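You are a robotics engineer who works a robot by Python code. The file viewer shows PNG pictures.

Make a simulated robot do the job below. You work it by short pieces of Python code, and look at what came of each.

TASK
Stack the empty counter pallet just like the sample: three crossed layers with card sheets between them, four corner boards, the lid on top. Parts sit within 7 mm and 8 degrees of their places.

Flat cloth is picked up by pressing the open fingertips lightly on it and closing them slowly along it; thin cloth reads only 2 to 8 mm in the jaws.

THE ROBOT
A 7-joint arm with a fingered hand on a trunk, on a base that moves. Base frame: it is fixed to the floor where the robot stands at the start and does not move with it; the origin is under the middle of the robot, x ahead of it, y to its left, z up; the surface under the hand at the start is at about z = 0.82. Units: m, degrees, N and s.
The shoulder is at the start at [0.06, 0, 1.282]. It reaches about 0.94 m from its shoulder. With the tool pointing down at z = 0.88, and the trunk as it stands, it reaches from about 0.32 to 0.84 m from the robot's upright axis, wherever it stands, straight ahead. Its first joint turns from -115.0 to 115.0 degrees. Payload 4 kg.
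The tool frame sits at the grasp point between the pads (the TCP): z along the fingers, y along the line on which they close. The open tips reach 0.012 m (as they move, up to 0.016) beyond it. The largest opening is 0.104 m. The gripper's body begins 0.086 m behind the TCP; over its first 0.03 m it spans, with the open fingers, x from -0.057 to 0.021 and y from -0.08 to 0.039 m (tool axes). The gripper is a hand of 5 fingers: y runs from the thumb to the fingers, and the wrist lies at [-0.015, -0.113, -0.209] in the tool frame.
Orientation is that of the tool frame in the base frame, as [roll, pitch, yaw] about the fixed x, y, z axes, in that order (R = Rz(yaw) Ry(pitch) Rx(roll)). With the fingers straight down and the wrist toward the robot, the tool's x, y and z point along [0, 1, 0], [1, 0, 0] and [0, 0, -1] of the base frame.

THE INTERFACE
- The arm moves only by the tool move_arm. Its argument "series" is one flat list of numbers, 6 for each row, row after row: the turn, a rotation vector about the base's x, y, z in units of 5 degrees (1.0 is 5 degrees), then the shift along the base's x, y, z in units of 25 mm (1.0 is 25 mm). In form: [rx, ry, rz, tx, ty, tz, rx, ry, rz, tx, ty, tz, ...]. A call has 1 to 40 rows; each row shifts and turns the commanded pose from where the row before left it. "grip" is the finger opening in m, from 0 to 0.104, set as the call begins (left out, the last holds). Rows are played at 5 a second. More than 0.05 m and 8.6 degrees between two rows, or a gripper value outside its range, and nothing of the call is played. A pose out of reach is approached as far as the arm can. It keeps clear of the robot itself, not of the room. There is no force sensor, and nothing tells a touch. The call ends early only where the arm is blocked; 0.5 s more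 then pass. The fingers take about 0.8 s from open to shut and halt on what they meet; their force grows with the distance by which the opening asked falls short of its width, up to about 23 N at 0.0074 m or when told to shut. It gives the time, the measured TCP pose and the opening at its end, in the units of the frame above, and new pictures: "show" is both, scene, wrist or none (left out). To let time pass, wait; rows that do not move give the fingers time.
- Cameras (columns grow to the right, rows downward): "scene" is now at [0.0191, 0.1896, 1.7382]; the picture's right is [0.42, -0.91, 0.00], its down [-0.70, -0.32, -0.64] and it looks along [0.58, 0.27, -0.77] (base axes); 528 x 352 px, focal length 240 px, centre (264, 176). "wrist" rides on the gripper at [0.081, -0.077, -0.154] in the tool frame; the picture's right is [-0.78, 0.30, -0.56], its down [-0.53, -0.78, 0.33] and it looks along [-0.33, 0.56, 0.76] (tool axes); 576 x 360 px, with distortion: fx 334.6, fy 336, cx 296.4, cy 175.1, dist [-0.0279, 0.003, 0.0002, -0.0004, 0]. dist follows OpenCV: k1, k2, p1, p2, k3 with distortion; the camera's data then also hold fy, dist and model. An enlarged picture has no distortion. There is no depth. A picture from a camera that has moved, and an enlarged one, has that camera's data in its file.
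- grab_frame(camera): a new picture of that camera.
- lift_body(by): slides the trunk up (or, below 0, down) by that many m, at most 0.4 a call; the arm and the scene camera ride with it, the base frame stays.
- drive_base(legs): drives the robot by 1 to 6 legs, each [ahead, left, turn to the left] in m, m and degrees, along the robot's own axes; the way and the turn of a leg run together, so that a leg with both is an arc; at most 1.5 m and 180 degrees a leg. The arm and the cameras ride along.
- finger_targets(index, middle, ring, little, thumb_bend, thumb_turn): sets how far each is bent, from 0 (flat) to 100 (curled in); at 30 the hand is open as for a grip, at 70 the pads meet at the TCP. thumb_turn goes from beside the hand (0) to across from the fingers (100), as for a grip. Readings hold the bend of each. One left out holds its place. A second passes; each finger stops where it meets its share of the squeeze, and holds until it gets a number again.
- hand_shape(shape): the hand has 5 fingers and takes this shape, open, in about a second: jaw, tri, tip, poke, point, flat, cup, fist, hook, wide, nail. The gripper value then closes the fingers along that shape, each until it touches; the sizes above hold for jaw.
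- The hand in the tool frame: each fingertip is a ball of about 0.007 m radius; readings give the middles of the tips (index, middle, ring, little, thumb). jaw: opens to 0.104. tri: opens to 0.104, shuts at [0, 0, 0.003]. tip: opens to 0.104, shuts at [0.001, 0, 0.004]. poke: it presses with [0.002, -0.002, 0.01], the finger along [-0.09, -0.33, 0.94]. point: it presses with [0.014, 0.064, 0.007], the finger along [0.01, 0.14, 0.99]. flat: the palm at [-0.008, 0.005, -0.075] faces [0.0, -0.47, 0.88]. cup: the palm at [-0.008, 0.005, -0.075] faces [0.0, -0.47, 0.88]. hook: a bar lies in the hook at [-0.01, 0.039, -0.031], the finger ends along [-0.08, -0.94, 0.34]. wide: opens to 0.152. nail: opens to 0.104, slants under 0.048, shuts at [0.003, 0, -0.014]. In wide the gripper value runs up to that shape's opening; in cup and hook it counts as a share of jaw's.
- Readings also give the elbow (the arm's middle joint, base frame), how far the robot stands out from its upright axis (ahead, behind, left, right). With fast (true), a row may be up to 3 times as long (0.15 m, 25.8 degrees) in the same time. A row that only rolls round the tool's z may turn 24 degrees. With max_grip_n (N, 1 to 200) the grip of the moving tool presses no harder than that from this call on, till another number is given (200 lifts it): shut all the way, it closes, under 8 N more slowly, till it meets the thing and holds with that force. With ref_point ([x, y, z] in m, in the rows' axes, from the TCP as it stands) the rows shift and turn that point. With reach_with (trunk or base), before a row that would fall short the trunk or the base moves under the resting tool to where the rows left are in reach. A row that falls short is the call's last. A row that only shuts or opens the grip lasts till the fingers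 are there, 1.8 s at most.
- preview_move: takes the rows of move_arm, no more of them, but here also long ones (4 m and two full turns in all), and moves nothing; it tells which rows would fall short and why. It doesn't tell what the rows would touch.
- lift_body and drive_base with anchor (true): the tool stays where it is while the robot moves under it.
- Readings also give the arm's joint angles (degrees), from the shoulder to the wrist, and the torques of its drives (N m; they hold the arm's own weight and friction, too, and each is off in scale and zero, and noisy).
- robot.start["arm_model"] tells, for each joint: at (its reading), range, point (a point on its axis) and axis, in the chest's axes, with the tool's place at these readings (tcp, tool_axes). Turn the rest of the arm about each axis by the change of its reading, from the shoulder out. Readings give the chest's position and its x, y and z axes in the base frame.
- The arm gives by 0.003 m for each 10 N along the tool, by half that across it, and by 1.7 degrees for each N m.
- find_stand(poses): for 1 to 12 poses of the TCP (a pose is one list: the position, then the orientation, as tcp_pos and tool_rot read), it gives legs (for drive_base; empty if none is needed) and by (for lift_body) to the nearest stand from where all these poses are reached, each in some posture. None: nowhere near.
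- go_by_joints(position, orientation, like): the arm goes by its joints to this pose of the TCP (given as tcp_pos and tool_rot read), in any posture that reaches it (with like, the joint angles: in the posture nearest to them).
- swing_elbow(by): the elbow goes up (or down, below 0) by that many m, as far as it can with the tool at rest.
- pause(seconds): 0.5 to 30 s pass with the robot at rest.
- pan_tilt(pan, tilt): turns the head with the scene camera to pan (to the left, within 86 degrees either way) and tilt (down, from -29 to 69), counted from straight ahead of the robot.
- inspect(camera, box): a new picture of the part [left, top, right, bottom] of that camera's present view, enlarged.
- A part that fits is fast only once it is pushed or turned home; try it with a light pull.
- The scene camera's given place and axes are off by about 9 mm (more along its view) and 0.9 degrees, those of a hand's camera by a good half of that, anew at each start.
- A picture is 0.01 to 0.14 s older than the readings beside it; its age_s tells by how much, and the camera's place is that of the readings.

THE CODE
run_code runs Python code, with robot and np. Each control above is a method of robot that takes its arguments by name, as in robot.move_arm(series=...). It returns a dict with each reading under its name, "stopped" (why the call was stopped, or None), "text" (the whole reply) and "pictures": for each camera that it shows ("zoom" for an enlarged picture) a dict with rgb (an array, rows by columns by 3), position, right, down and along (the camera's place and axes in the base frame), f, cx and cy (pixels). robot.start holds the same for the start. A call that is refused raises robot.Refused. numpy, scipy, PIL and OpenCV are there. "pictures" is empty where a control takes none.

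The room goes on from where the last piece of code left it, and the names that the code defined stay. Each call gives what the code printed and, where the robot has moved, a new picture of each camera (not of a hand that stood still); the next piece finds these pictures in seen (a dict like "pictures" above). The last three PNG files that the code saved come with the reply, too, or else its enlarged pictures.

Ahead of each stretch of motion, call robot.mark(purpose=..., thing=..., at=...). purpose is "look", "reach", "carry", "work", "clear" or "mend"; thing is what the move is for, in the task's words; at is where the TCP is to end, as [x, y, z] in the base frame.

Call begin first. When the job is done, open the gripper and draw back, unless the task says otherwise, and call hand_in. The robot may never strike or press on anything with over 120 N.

Request:
begin()

```text
The code runs in /workdir/runs/start0.
t: 0.0
tcp_pos: [0.4756, 0.0061, 1.1159]
tool_rot: [180.0, 0.2, 90.0]
gripper_width: 0.1037
shape: jaw
bend: [30.0, 30.0, 30.0, 30.0, 30.0, 97.0]
fingertips: [[0.0055, 0.0575, 0.0019], [-0.011, 0.0592, 0.0045], [-0.0287, 0.0583, -0.0001], [-0.0427, 0.0571, -0.0187], [0.0003, -0.0594, 0.0023]]
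joint angles: [-18.3, 18.7, -22.3, 128.4, -67.1, -7.9, 68.8]
joint torques: [0.77, -12.88, -2.41, -4.7, 0.17, -0.02, -0.24]
elbow: [0.1688, 0.0329, 1.613]
trunk travel left (down, up): [-0.862, 0.128]
robot x, y, heading: [-0.0002, 0.0001, -0.2]
stands out: [0.552, 0.276, 0.276, 0.276]
chest position: [0.0016, -0.0003, 1.282]
chest axes: [[1.0, 0.0, -0.0011], [0.0, 1.0, -0.0007], [0.0011, 0.0007, 1.0]]
head pan, tilt: [24.7, 50.2]
at 0 s; pictures: scene, wrist
```

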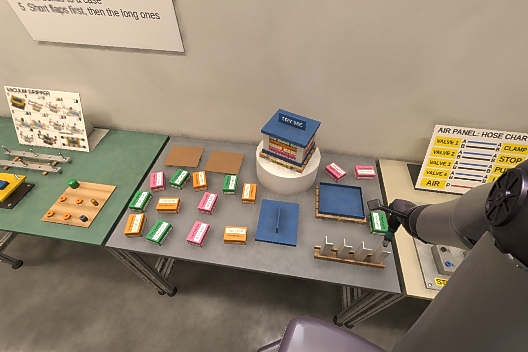

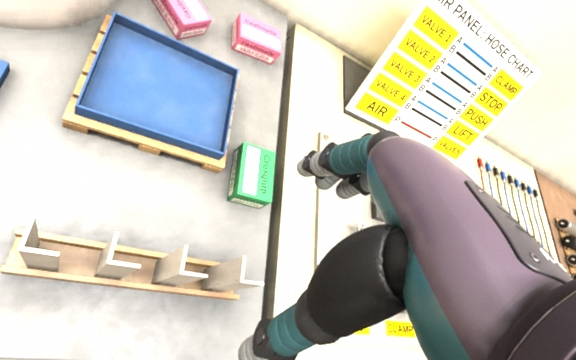

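```python
import numpy as np, cv2, json
from PIL import Image
s=robot.start
print({k:v for k,v in s.items() if k not in('pictures',)})
for k,p in s['pictures'].items(): print(k,{a:b for a,b in p.items() if a!='rgb'})
r=robot.inspect(camera='scene',box=[240,95,340,200]); print(r['text']); z1=r['pictures']
r=robot.inspect(camera='scene',box=[110,135,270,255]); z2=r['pictures']
r=robot.inspect(camera='scene',box=[245,150,405,280]); z3=r['pictures']
print(z3['zoom']['rgb'].shape,{a:b for a,b in z3['zoom'].items() if a!='rgb'})
```

```text
{'stopped': None, 'text': 't: 0.0\ntcp_pos: [0.4756, 0.0061, 1.1159]\ntool_rot: [180.0, 0.2, 90.0]\ngripper_width: 0.1037\nshape: jaw\nbend: [30.0, 30.0, 30.0, 30.0, 30.0, 97.0]\nfingertips: [[0.0055, 0.0575, 0.0019], [-0.011, 0.0592, 0.0045], [-0.0287, 0.0583, -0.0001], [-0.0427, 0.0571, -0.0187], [0.0003, -0.0594, 0.0023]]\njoint angles: [-18.3, 18.7, -22.3, 128.4, -67.1, -7.9, 68.8]\njoint torques: [0.77, -12.88, -2.41, -4.7, 0.17, -0.02, -0.24]\nelbow: [0.1688, 0.0329, 1.613]\ntrunk travel left (down, up): [-0.862, 0.128]\nrobot x, y, heading: [-0.0002, 0.0001, -0.2]\nstands out: [0.552, 0.276, 0.276, 0.276]\nchest position: [0.0016, -0.0003, 1.282]\nchest axes: [[1.0, 0.0, -0.0011], [0.0, 1.0, -0.0007], [0.0011, 0.0007, 1.0]]\nhead pan, tilt: [24.7, 50.2]', 't': 0.0, 'tcp_pos': [0.4756, 0.0061, 1.1159], 'tool_rot': [180.0, 0.2, 90.0], 'gripper_width': 0.1037, 'shape': 'jaw', 'bend': [30.0, 30.0, 30.0, 30.0, 30.0, 97.0], 'fingertips': [[0.0055, 0.0575, 0.0019], [-0.011, 0.0592, 0.0045], [-0.0287, 0.0583, -0.0001], [-0.0427, 0.0571, -0.0187], [0.0003, -0.0594, 0.0023]], 'joint angles': [-18.3, 18.7, -22.3, 128.4, -67.1, -7.9, 68.8], 'joint torques': [0.77, -12.88, -2.41, -4.7, 0.17, -0.02, -0.24], 'elbow': [0.1688, 0.0329, 1.613], 'trunk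 travel left (down, up)': [-0.862, 0.128], 'robot x, y, heading': [-0.0002, 0.0001, -0.2], 'stands out': [0.552, 0.276, 0.276, 0.276], 'chest position': [0.0016, -0.0003, 1.282], 'chest axes': [[1.0, 0.0, -0.0011], [0.0, 1.0, -0.0007], [0.0011, 0.0007, 1.0]], 'head pan, tilt': [24.7, 50.2], 'arm_model': {'at': [-18.33, 18.71, -22.26, 128.38, -67.08, -7.91, 68.82], 'range': [[-112.0, 112.0], [-18.0, 155.0], [-147.0, 147.0], [2.0, 152.0], [-164.0, 164.0], [-115.0, 115.0], [-172.0, 172.0]], 'point': [[0.0588, -0.0009, -0.0998], [0.0586, -0.001, 0.0002], [0.0905, 0.0096, 0.0997], [0.1649, 0.0341, 0.3318], [0.2273, 0.0198, 0.2399], [0.36, -0.0106, 0.0447], [0.4022, -0.0106, -0.0112]], 'axis': [[0.0011, 0.0007, -1.0], [-0.3145, 0.9493, 0.0004], [0.3035, 0.1002, 0.9475], [0.0496, 0.9914, -0.1207], [0.5574, -0.1278, -0.8203], [-0.744, 0.3616, -0.5619], [0.6028, 0.0005, -0.7979]], 'slides': [False, False, False, False, False, False, False], 'tcp': [0.4737, 0.0045, -0.1644], 'tool_axes': [[-0.0001, 1.0, 0.0006], [1.0, 0.0001, 0.0013], [0.0013, 0.0006, -1.0]]}}
scene {'position': array([0.0191, 0.1896, 1.7382]), 'right': array([ 4.178e-01, -9.085e-01,  2.000e-04]), 'down': array([-0.6984, -0.3214, -0.6395]), 'along': array([ 0.5811,  0.267 , -0.7688]), 'f': 240.2, 'cx': 264.0, 'cy': 176.0, 'age_s': 0.042}
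wrist {'position': array([0.4011, 0.0879, 1.2708]), 'right': array([ 0.2973, -0.7752,  0.5574]), 'down': array([-0.7776, -0.5354, -0.3298]), 'along': array([ 0.5541, -0.3354, -0.7619]), 'f': 334.6, 'cx': 296.4, 'cy': 175.1, 'fy': 336.0, 'dist': array([-0.0279,  0.003 ,  0.0002, -0.0004,  0.    ]), 'model': 'radial', 'age_s': 0.046}
3.35 times; it has an f, cx and cy of its own
(352, 528, 3) {'position': array([0.0191, 0.1896, 1.7382]), 'right': array([ 4.178e-01, -9.085e-01,  2.000e-04]), 'down': array([-0.6984, -0.3214, -0.6395]), 'along': array([ 0.5811,  0.267 , -0.7688]), 'f': 650.4, 'cx': 98.8, 'cy': 70.4, 'age_s': 0.042}
at 0 s; pictures: 002_zoom.png, 003_zoom.png, 004_zoom.png
```

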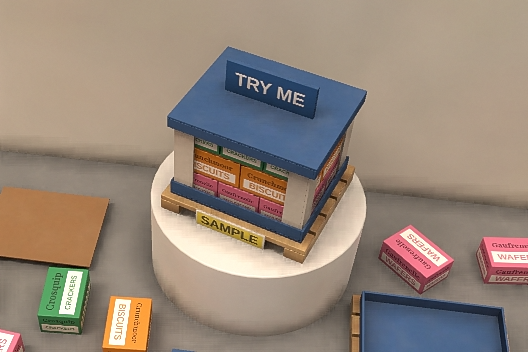

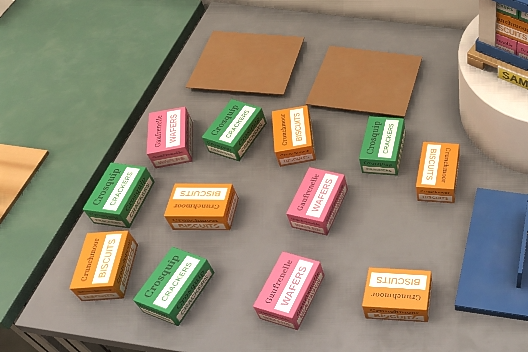

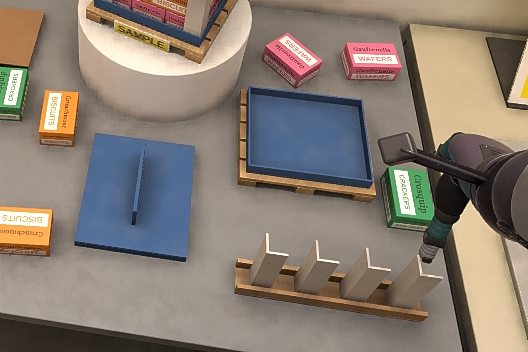

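```python
def zoom(cam,box,name=None,scale=2):
    r=robot.inspect(camera=cam,box=[float(b) for b in box]); p=r['pictures']['zoom']
    if name:
        im=Image.fromarray(p['rgb']); im=im.resize((im.width*scale,im.height*scale),Image.LANCZOS); im.save(name)
    return p
za=zoom('scene',[245,115,333,173],'a.png')
zb=zoom('scene',[245,135,333,193],'b.png')
zc=zoom('scene',[0,0,264,176],'c.png')
```

```text
at 0 s; pictures: a.png, b.png, c.png
```

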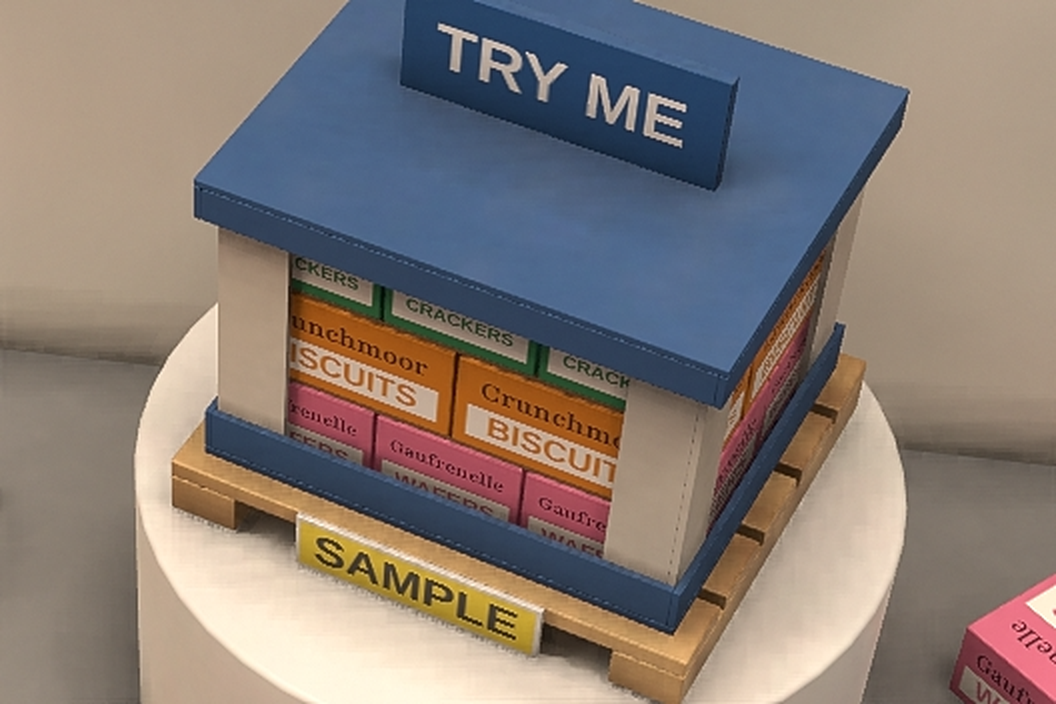

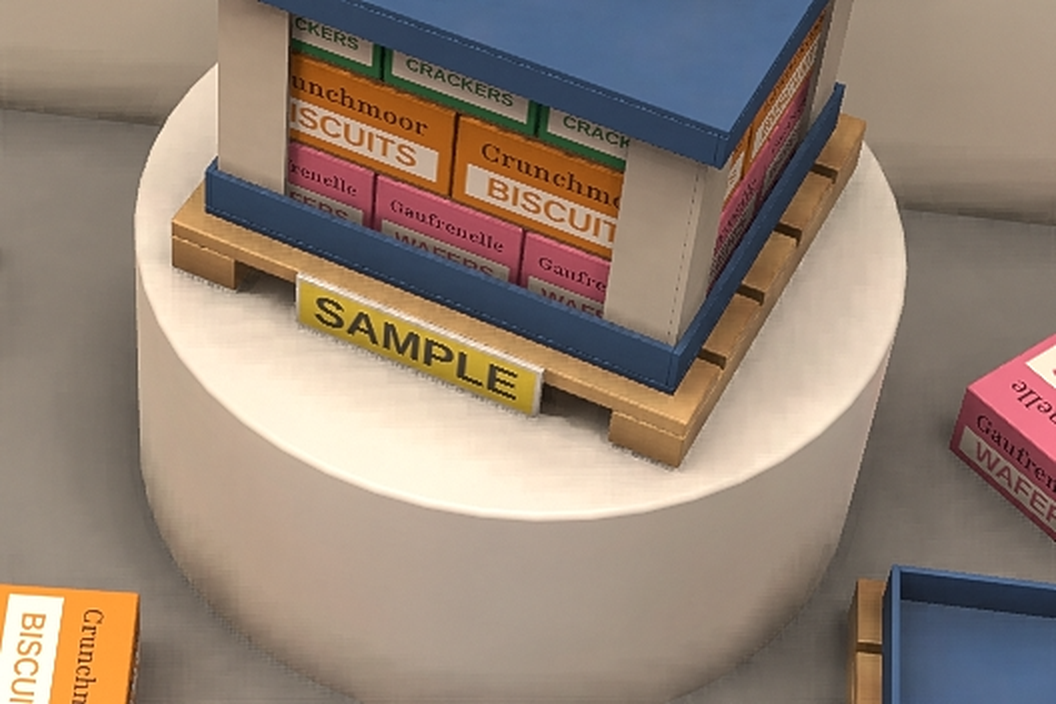

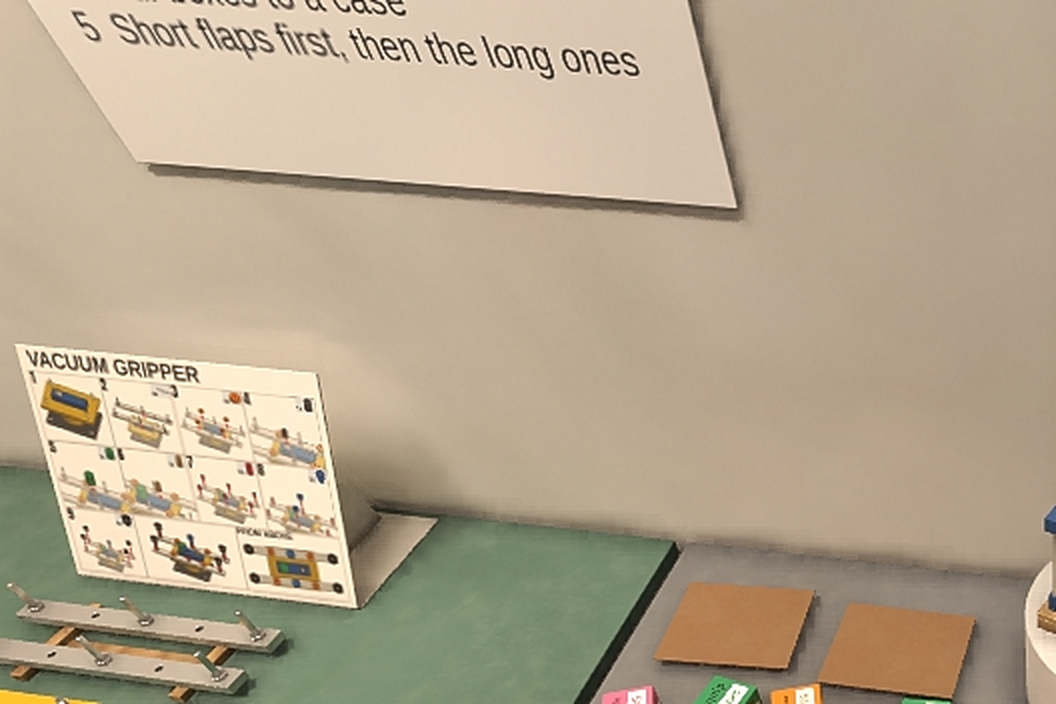

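```python
from scipy.spatial.transform import Rotation as Rot
class Cam:
    def __init__(s,p):
        s.pos=np.array(p['position'],float); R=np.array([p['right'],p['down'],p['along']],float)
        U,_,Vt=np.linalg.svd(R); s.R=U@Vt
        s.f=p['f']; s.fy=p.get('fy',p['f']); s.cx=p['cx']; s.cy=p['cy']; s.dist=p.get('dist',None); s.rgb=p.get('rgb')
    def proj(s,P):
        P=np.atleast_2d(np.array(P,float)); q=(P-s.pos)@s.R.T
        x=q[:,0]/q[:,2]; y=q[:,1]/q[:,2]
        if s.dist is not None:
            k1,k2,p1,p2,k3=s.dist; r2=x*x+y*y; d=1+k1*r2+k2*r2*r2+k3*r2**3
            x,y=x*d+2*p1*x*y+p2*(r2+2*x*x), y*d+p1*(r2+2*y*y)+2*p2*x*y
        return np.c_[s.f*x+s.cx,s.fy*y+s.cy]
    def ray(s,uv):
        uv=np.atleast_2d(np.array(uv,float))
        if s.dist is not None:
            K=np.array([[s.f,0,s.cx],[0,s.fy,s.cy],[0,0,1]])
            xy=cv2.undistortPoints(uv.reshape(-1,1,2),K,np.array(s.dist,float)).reshape(-1,2)
        else: xy=np.c_[(uv[:,0]-s.cx)/s.f,(uv[:,1]-s.cy)/s.fy]
        d=np.c_[xy,np.ones(len(xy))]@s.R
        return d/np.linalg.norm(d,axis=1)[:,None]
    def onz(s,uv,z):
        d=s.ray(uv); t=(z-s.pos[2])/d[:,2]
        return s.pos+d*t[:,None]
def mosaic(cam,box,k=6):
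    W,H=(528,352) if cam=='scene' else (576,360)
    base=robot.grab_frame(camera=cam)['pictures'][cam]
    l,t,r_,b=box; tw,th=W/k,H/k
    out=np.zeros((int((b-t)*k),int((r_-l)*k),3),np.float32); wt=np.zeros(out.shape[:2],np.float32)
    F=base['f']*k; CX=(base['cx']-l)*k; CY=(base['cy']-t)*k
    nx=max(1,int(np.ceil((r_-l-4)/(tw-4)))); ny=max(1,int(np.ceil((b-t-4)/(th-4))))
    for x0 in np.linspace(l,r_-tw,nx):
        for y0 in np.linspace(t,b-th,ny):
            x0=min(max(x0,0),W-tw); y0=min(max(y0,0),H-th)
            p=robot.inspect(camera=cam,box=[float(x0),float(y0),float(x0+tw),float(y0+th)])['pictures']['zoom']
            a=F/p['f']; ay=F/p.get('fy',p['f'])
            # pixel centres at +0.5
            M=np.array([[a,0,CX-0.5-a*(p['cx']-0.5)],[0,ay,CY-0.5-ay*(p['cy']-0.5)]])
            w=np.ones(p['rgb'].shape[:2],np.float32); w[:2]=w[-2:]=0.01; w[:,:2]=w[:,-2:]=0.01
            im=cv2.warpAffine(p['rgb'].astype(np.float32),M,out.shape[1::-1],flags=cv2.INTER_LINEAR,borderMode=cv2.BORDER_REPLICATE)
            ww=cv2.warpAffine(w,M,out.shape[1::-1]); out+=im*ww[...,None]; wt+=ww
    out=(out/np.maximum(wt,1e-6)[...,None]).clip(0,255).astype(np.uint8)
    return Cam(dict(position=p['position'],right=p['right'],down=p['down'],along=p['along'],f=F,cx=CX,cy=CY,rgb=out))
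def ortho(c,z,xr,yr,res=0.001,grid=0.05,name=None):
    # image: up = +x, left = +y
    xs=np.arange(xr[1],xr[0],-res)-res/2; ys=np.arange(yr[1],yr[0],-res)-res/2
    X,Y=np.meshgrid(xs,ys,indexing='ij'); P=np.c_[X.ravel(),Y.ravel(),np.full(X.size,z)]
    uv=c.proj(P)-0.5; uv[((P-c.pos)@c.R[2])<0.02]=-10
    uv=uv.astype(np.float32).reshape(X.shape+(2,))
    im=cv2.remap(c.rgb,uv[...,0],uv[...,1],cv2.INTER_CUBIC)
    if grid:
        ov=im.copy()
        for x in np.arange(np.ceil(xr[0]/grid)*grid,xr[1],grid):
            v=int(round((xr[1]-x)/res)); cv2.line(ov,(0,v),(im.shape[1],v),(255,255,0),1)
        for y in np.arange(np.ceil(yr[0]/grid)*grid,yr[1],grid):
            u=int(round((yr[1]-y)/res)); cv2.line(ov,(u,0),(u,im.shape[0]),(255,255,0),1)
        im=cv2.addWeighted(im,0.7,ov,0.3,0)
        for x in np.arange(np.ceil(xr[0]/grid)*grid,xr[1],grid):
            v=int(round((xr[1]-x)/res)); cv2.putText(im,'%.2f'%x,(2,v-2),0,0.4,(255,255,0),1)
        for y in np.arange(np.ceil(yr[0]/grid)*grid,yr[1],grid):
            u=int(round((yr[1]-y)/res)); cv2.putText(im,'%.2f'%y,(u+2,12),0,0.4,(255,255,0),1)
    if name: Image.fromarray(im).save(name)
    return im
M0=mosaic('scene',[100,95,410,285])
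Image.fromarray(M0.rgb).save('a.png')
ortho(M0,0.82,(0.35,1.15),(-0.1,1.2),name='b.png');
```

```text
at 0 s; pictures: a.png, b.png
```

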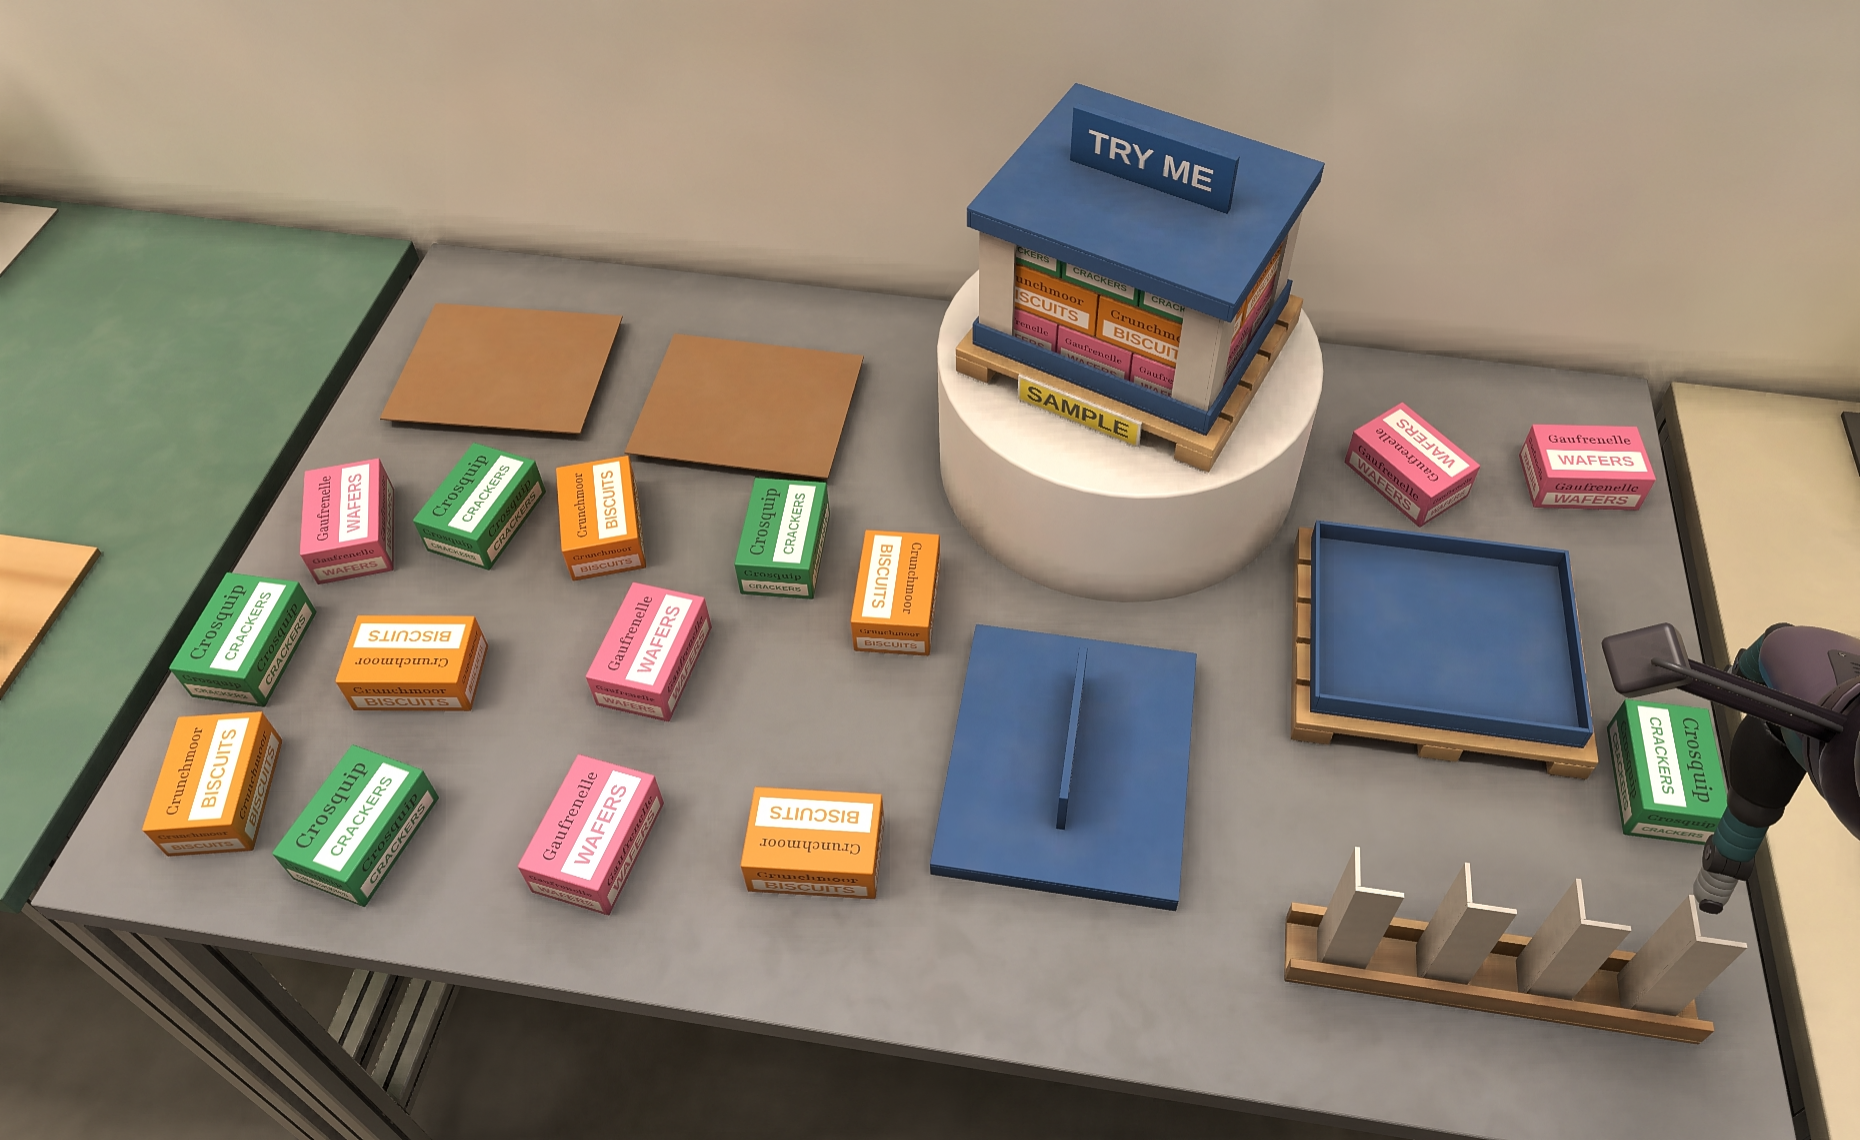

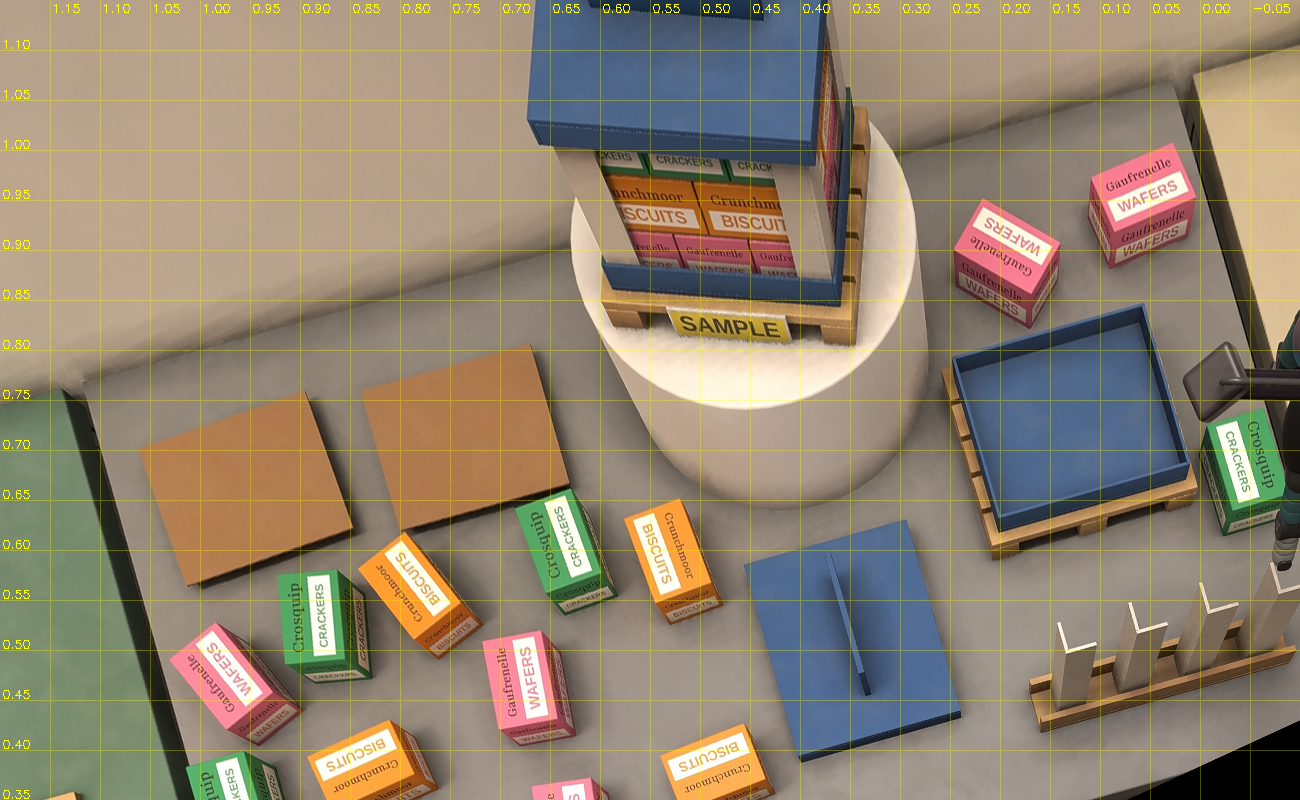

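```python
W0=mosaic('wrist',[0,0,576,360],k=3)
Image.fromarray(W0.rgb).save('a.png')
def crop(c,box,name,s=2):
    im=Image.fromarray(c.rgb).crop(box); im=im.resize((int(im.width*s),int(im.height*s)),Image.BICUBIC); im.save(name)
crop(M0,(360,280,900,500),'b.png',2.5)
ortho(M0,0.82,(-0.05,1.1),(-0.15,1.2),res=0.00125,grid=0.1,name='c.png');
```

```text
at 0 s; pictures: a.png, b.png, c.png
```

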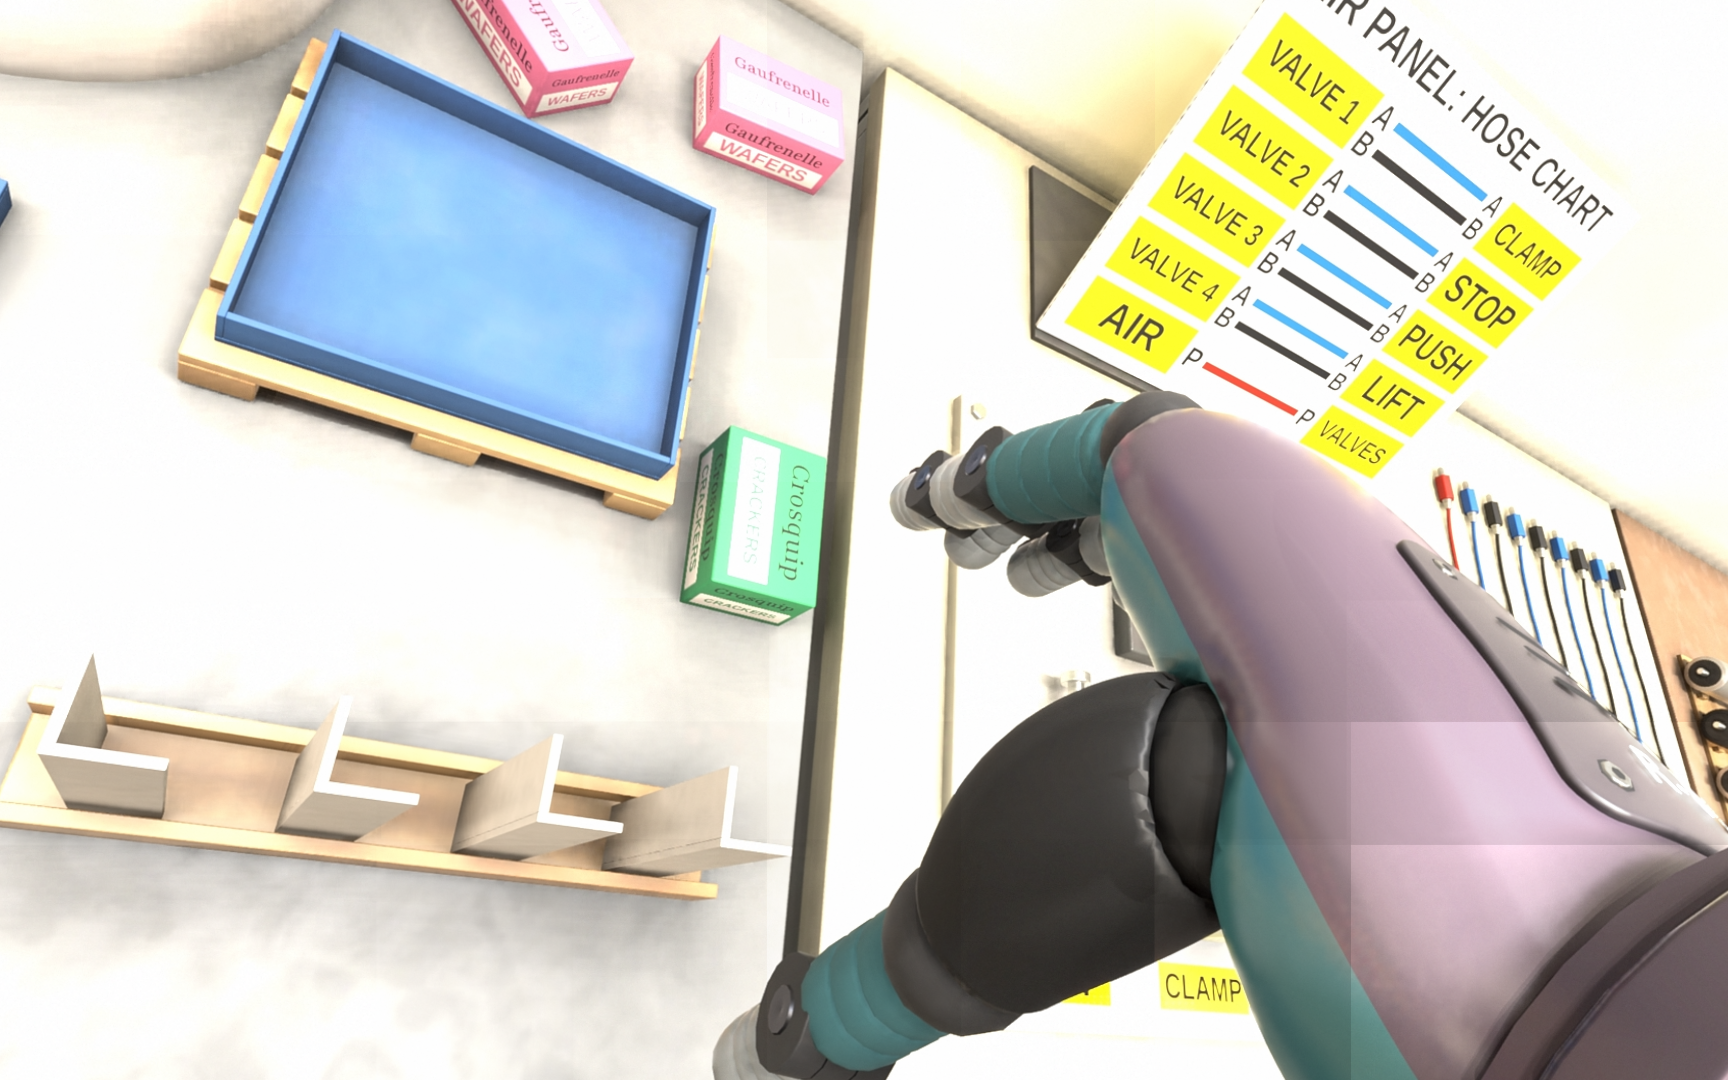

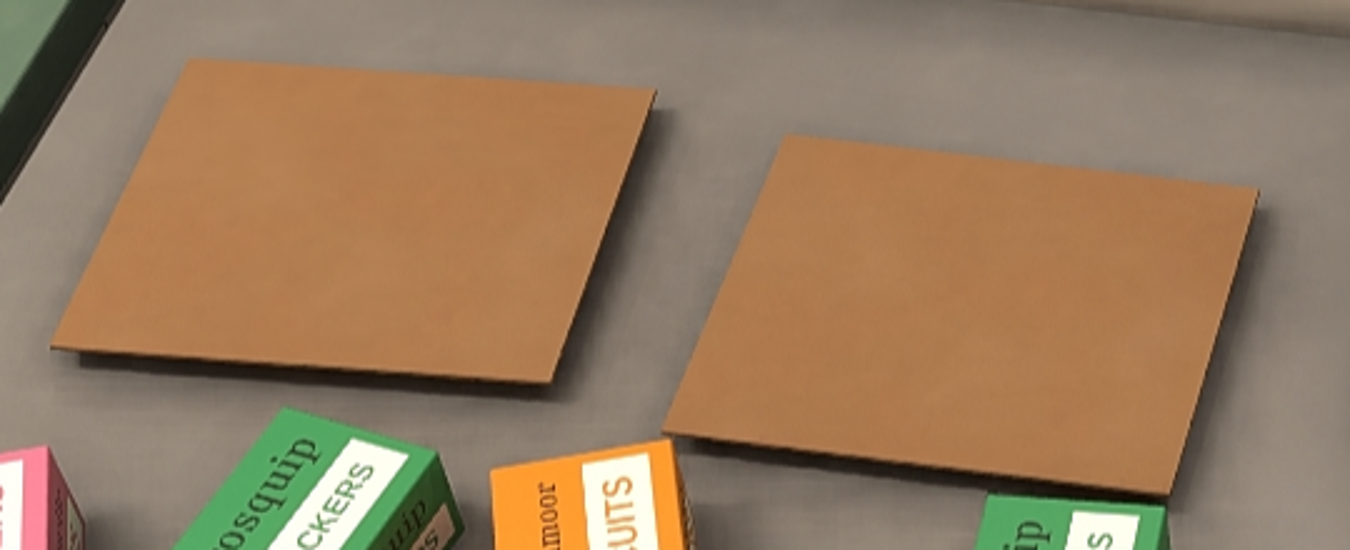

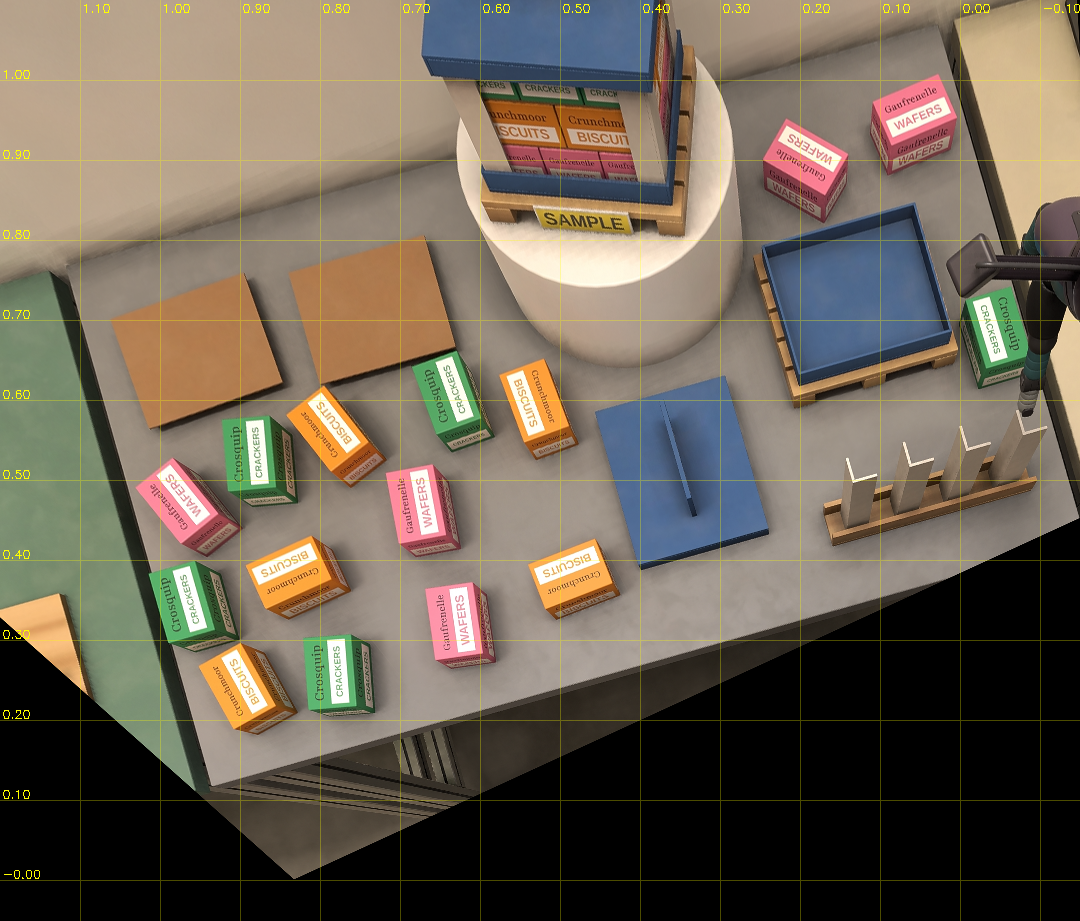

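```python
np.set_printoptions(precision=4,suppress=True,linewidth=150)
tops={'pA':[(305,468),(379,459),(381,539),(300,552)],
'gA':[(474,444),(534,461),(480,535),(414,517)],
'oA':[(557,467),(628,457),(639,539),(563,551)],
'gB':[(756,479),(826,483),(810,563),(735,561)],
'oB':[(864,531),(939,534),(932,625),(850,620)],
'gC':[(227,573),(297,582),(249,676),(171,665)],
'oC':[(355,615),(475,616),(465,681),(336,682)],
'pB':[(633,584),(706,597),(665,686),(586,672)],
'oD':[(179,717),(262,712),(234,824),(143,829)],
'gD':[(355,745),(424,770),(347,876),(274,848)],
'pC':[(579,755),(657,774),(604,886),(519,866)],
'oE':[(756,787),(882,794),(875,871),(741,865)],
'pD':[(1402,403),(1478,466),(1428,501),(1351,433)],
'pE':[(1534,425),(1638,427),(1656,480),(1548,478)],
'gE':[(1625,702),(1708,706),(1728,815),(1640,808)]}
def rect(P):
    P=np.array(P); c=P.mean(0); a=((P[1]-P[0])+(P[2]-P[3]))/2; b=((P[3]-P[0])+(P[2]-P[1]))/2
    la,lb=np.linalg.norm(a[:2]),np.linalg.norm(b[:2])
    if la<lb: a,b,la,lb=b,a,lb,la
    yaw=(np.degrees(np.arctan2(a[1],a[0]))+45)%180-45
    return c,la,lb,yaw
init={}
for k,v in tops.items():
    c,la,lb,yaw=rect(M0.onz(v,0.855)); init[k]=(c[0],c[1],yaw); print(k,c,round(la,4),round(lb,4),round(yaw,1))
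print('tray',rect(M0.onz([(1316,520),(1569,551),(1594,733),(1311,697)],0.86)))
print('lid',rect(M0.onz([(975,625),(1197,653),(1178,902),(931,866)],0.835)))
print('s1',rect(M0.onz([(435,304),(622,316),(580,433),(380,419)],0.84)))
print('s2',rect(M0.onz([(674,334),(863,356),(828,478),(625,453)],0.84)))
def tri(cs,uvs):
    A=np.zeros((3,3)); b=np.zeros(3)
    ds=[c.ray(uv)[0] for c,uv in zip(cs,uvs)]
    for c,d in zip(cs,ds):
        Pm=np.eye(3)-np.outer(d,d); A+=Pm; b+=Pm@c.pos
    X=np.linalg.solve(A,b)
    return X,[round(float(np.linalg.norm(np.cross(X-c.pos,d))),4) for c,d in zip(cs,ds)]
for a,b in [((1316,520),(337,30)),((1569,551),(716,209)),((1594,733),(673,465)),((1311,697),(217,313)),((1291,739),(179,380)),((1534,425),(720,36)),((1548,478),(712,108)),((1358,848),(93,654)),((1404,894),(168,764))]:
    print(a,tri([M0,W0],[a,b]))
```

```text
pA [0.4584 0.9495 0.855 ] 0.0863 0.059 39.9
gA [0.5153 0.8627 0.855 ] 0.081 0.0571 4.3
oA [0.5435 0.767  0.855 ] 0.087 0.0572 38.8
gB [0.5887 0.6251 0.855 ] 0.081 0.057 19.6
oB [0.578  0.5195 0.855 ] 0.0844 0.0597 21.5
gC [0.3364 0.943  0.855 ] 0.0835 0.0582 17.2
oC [0.3716 0.8137 0.855 ] 0.0907 0.0574 114.7
pB [0.4553 0.6617 0.855 ] 0.0806 0.0587 9.8
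oD [0.2345 0.8759 0.855 ] 0.0861 0.0583 29.8
gD [0.2528 0.7652 0.855 ] 0.0831 0.0566 2.5
pC [0.3137 0.6146 0.855 ] 0.0846 0.0587 8.5
oE [0.3698 0.4756 0.855 ] 0.0869 0.0561 111.6
pD [0.8677 0.1941 0.855 ] 0.0859 0.0593 59.3
pE [0.9265 0.0609 0.855 ] 0.0856 0.0572 113.3
gE [ 0.6655 -0.0378  0.855 ] 0.0844 0.0578 15.5
tray (array([0.7078, 0.132 , 0.86  ]), np.float64(0.19278890109505217), np.float64(0.16094981601429395), np.float64(105.87872478114122))
lid (array([0.5037, 0.3452, 0.835 ]), np.float64(0.19637020142689307), np.float64(0.16597757822575926), np.float64(15.985440788890912))
s1 (array([0.6471, 0.9376, 0.84  ]), np.float64(0.1723776474556521), np.float64(0.14154554427280475), np.float64(109.4663598139087))
s2 (array([0.6974, 0.7229, 0.84  ]), np.float64(0.17167678840847), np.float64(0.14154986234865782), np.float64(105.57955819922887))
(1316, 520) (array([0.7458, 0.245 , 0.8718]), [0.0028, 0.0028])
(1569, 551) (array([0.764 , 0.0705, 0.9084]), [0.003, 0.003])
(1594, 733) (array([0.6406, 0.0243, 0.8843]), [0.0027, 0.0027])
(1311, 697) (array([0.6027, 0.2032, 0.8593]), [0.001, 0.001])
(1291, 739) (array([0.587 , 0.2065, 0.8221]), [0.0014, 0.0014])
(1534, 425) (array([0.9081, 0.1166, 0.8766]), [0.0052, 0.0052])
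(1548, 478) (array([0.8424, 0.0972, 0.89  ]), [0.0057, 0.0057])
(1358, 848) (array([0.4603, 0.1456, 0.9387]), [0.0017, 0.0017])
(1404, 894) (array([0.443 , 0.114 , 0.9402]), [0.0011, 0.0011])
at 0 s; pictures: none, as the robot has not moved
```

```python
crop(M0,(1270,490,1630,790),'a.png',3)
crop(M0,(1270,820,1770,1060),'b.png',3)
crop(M0,(930,60,1350,490),'c.png',3)
```

```text
at 0 s; pictures: a.png, b.png, c.png
```

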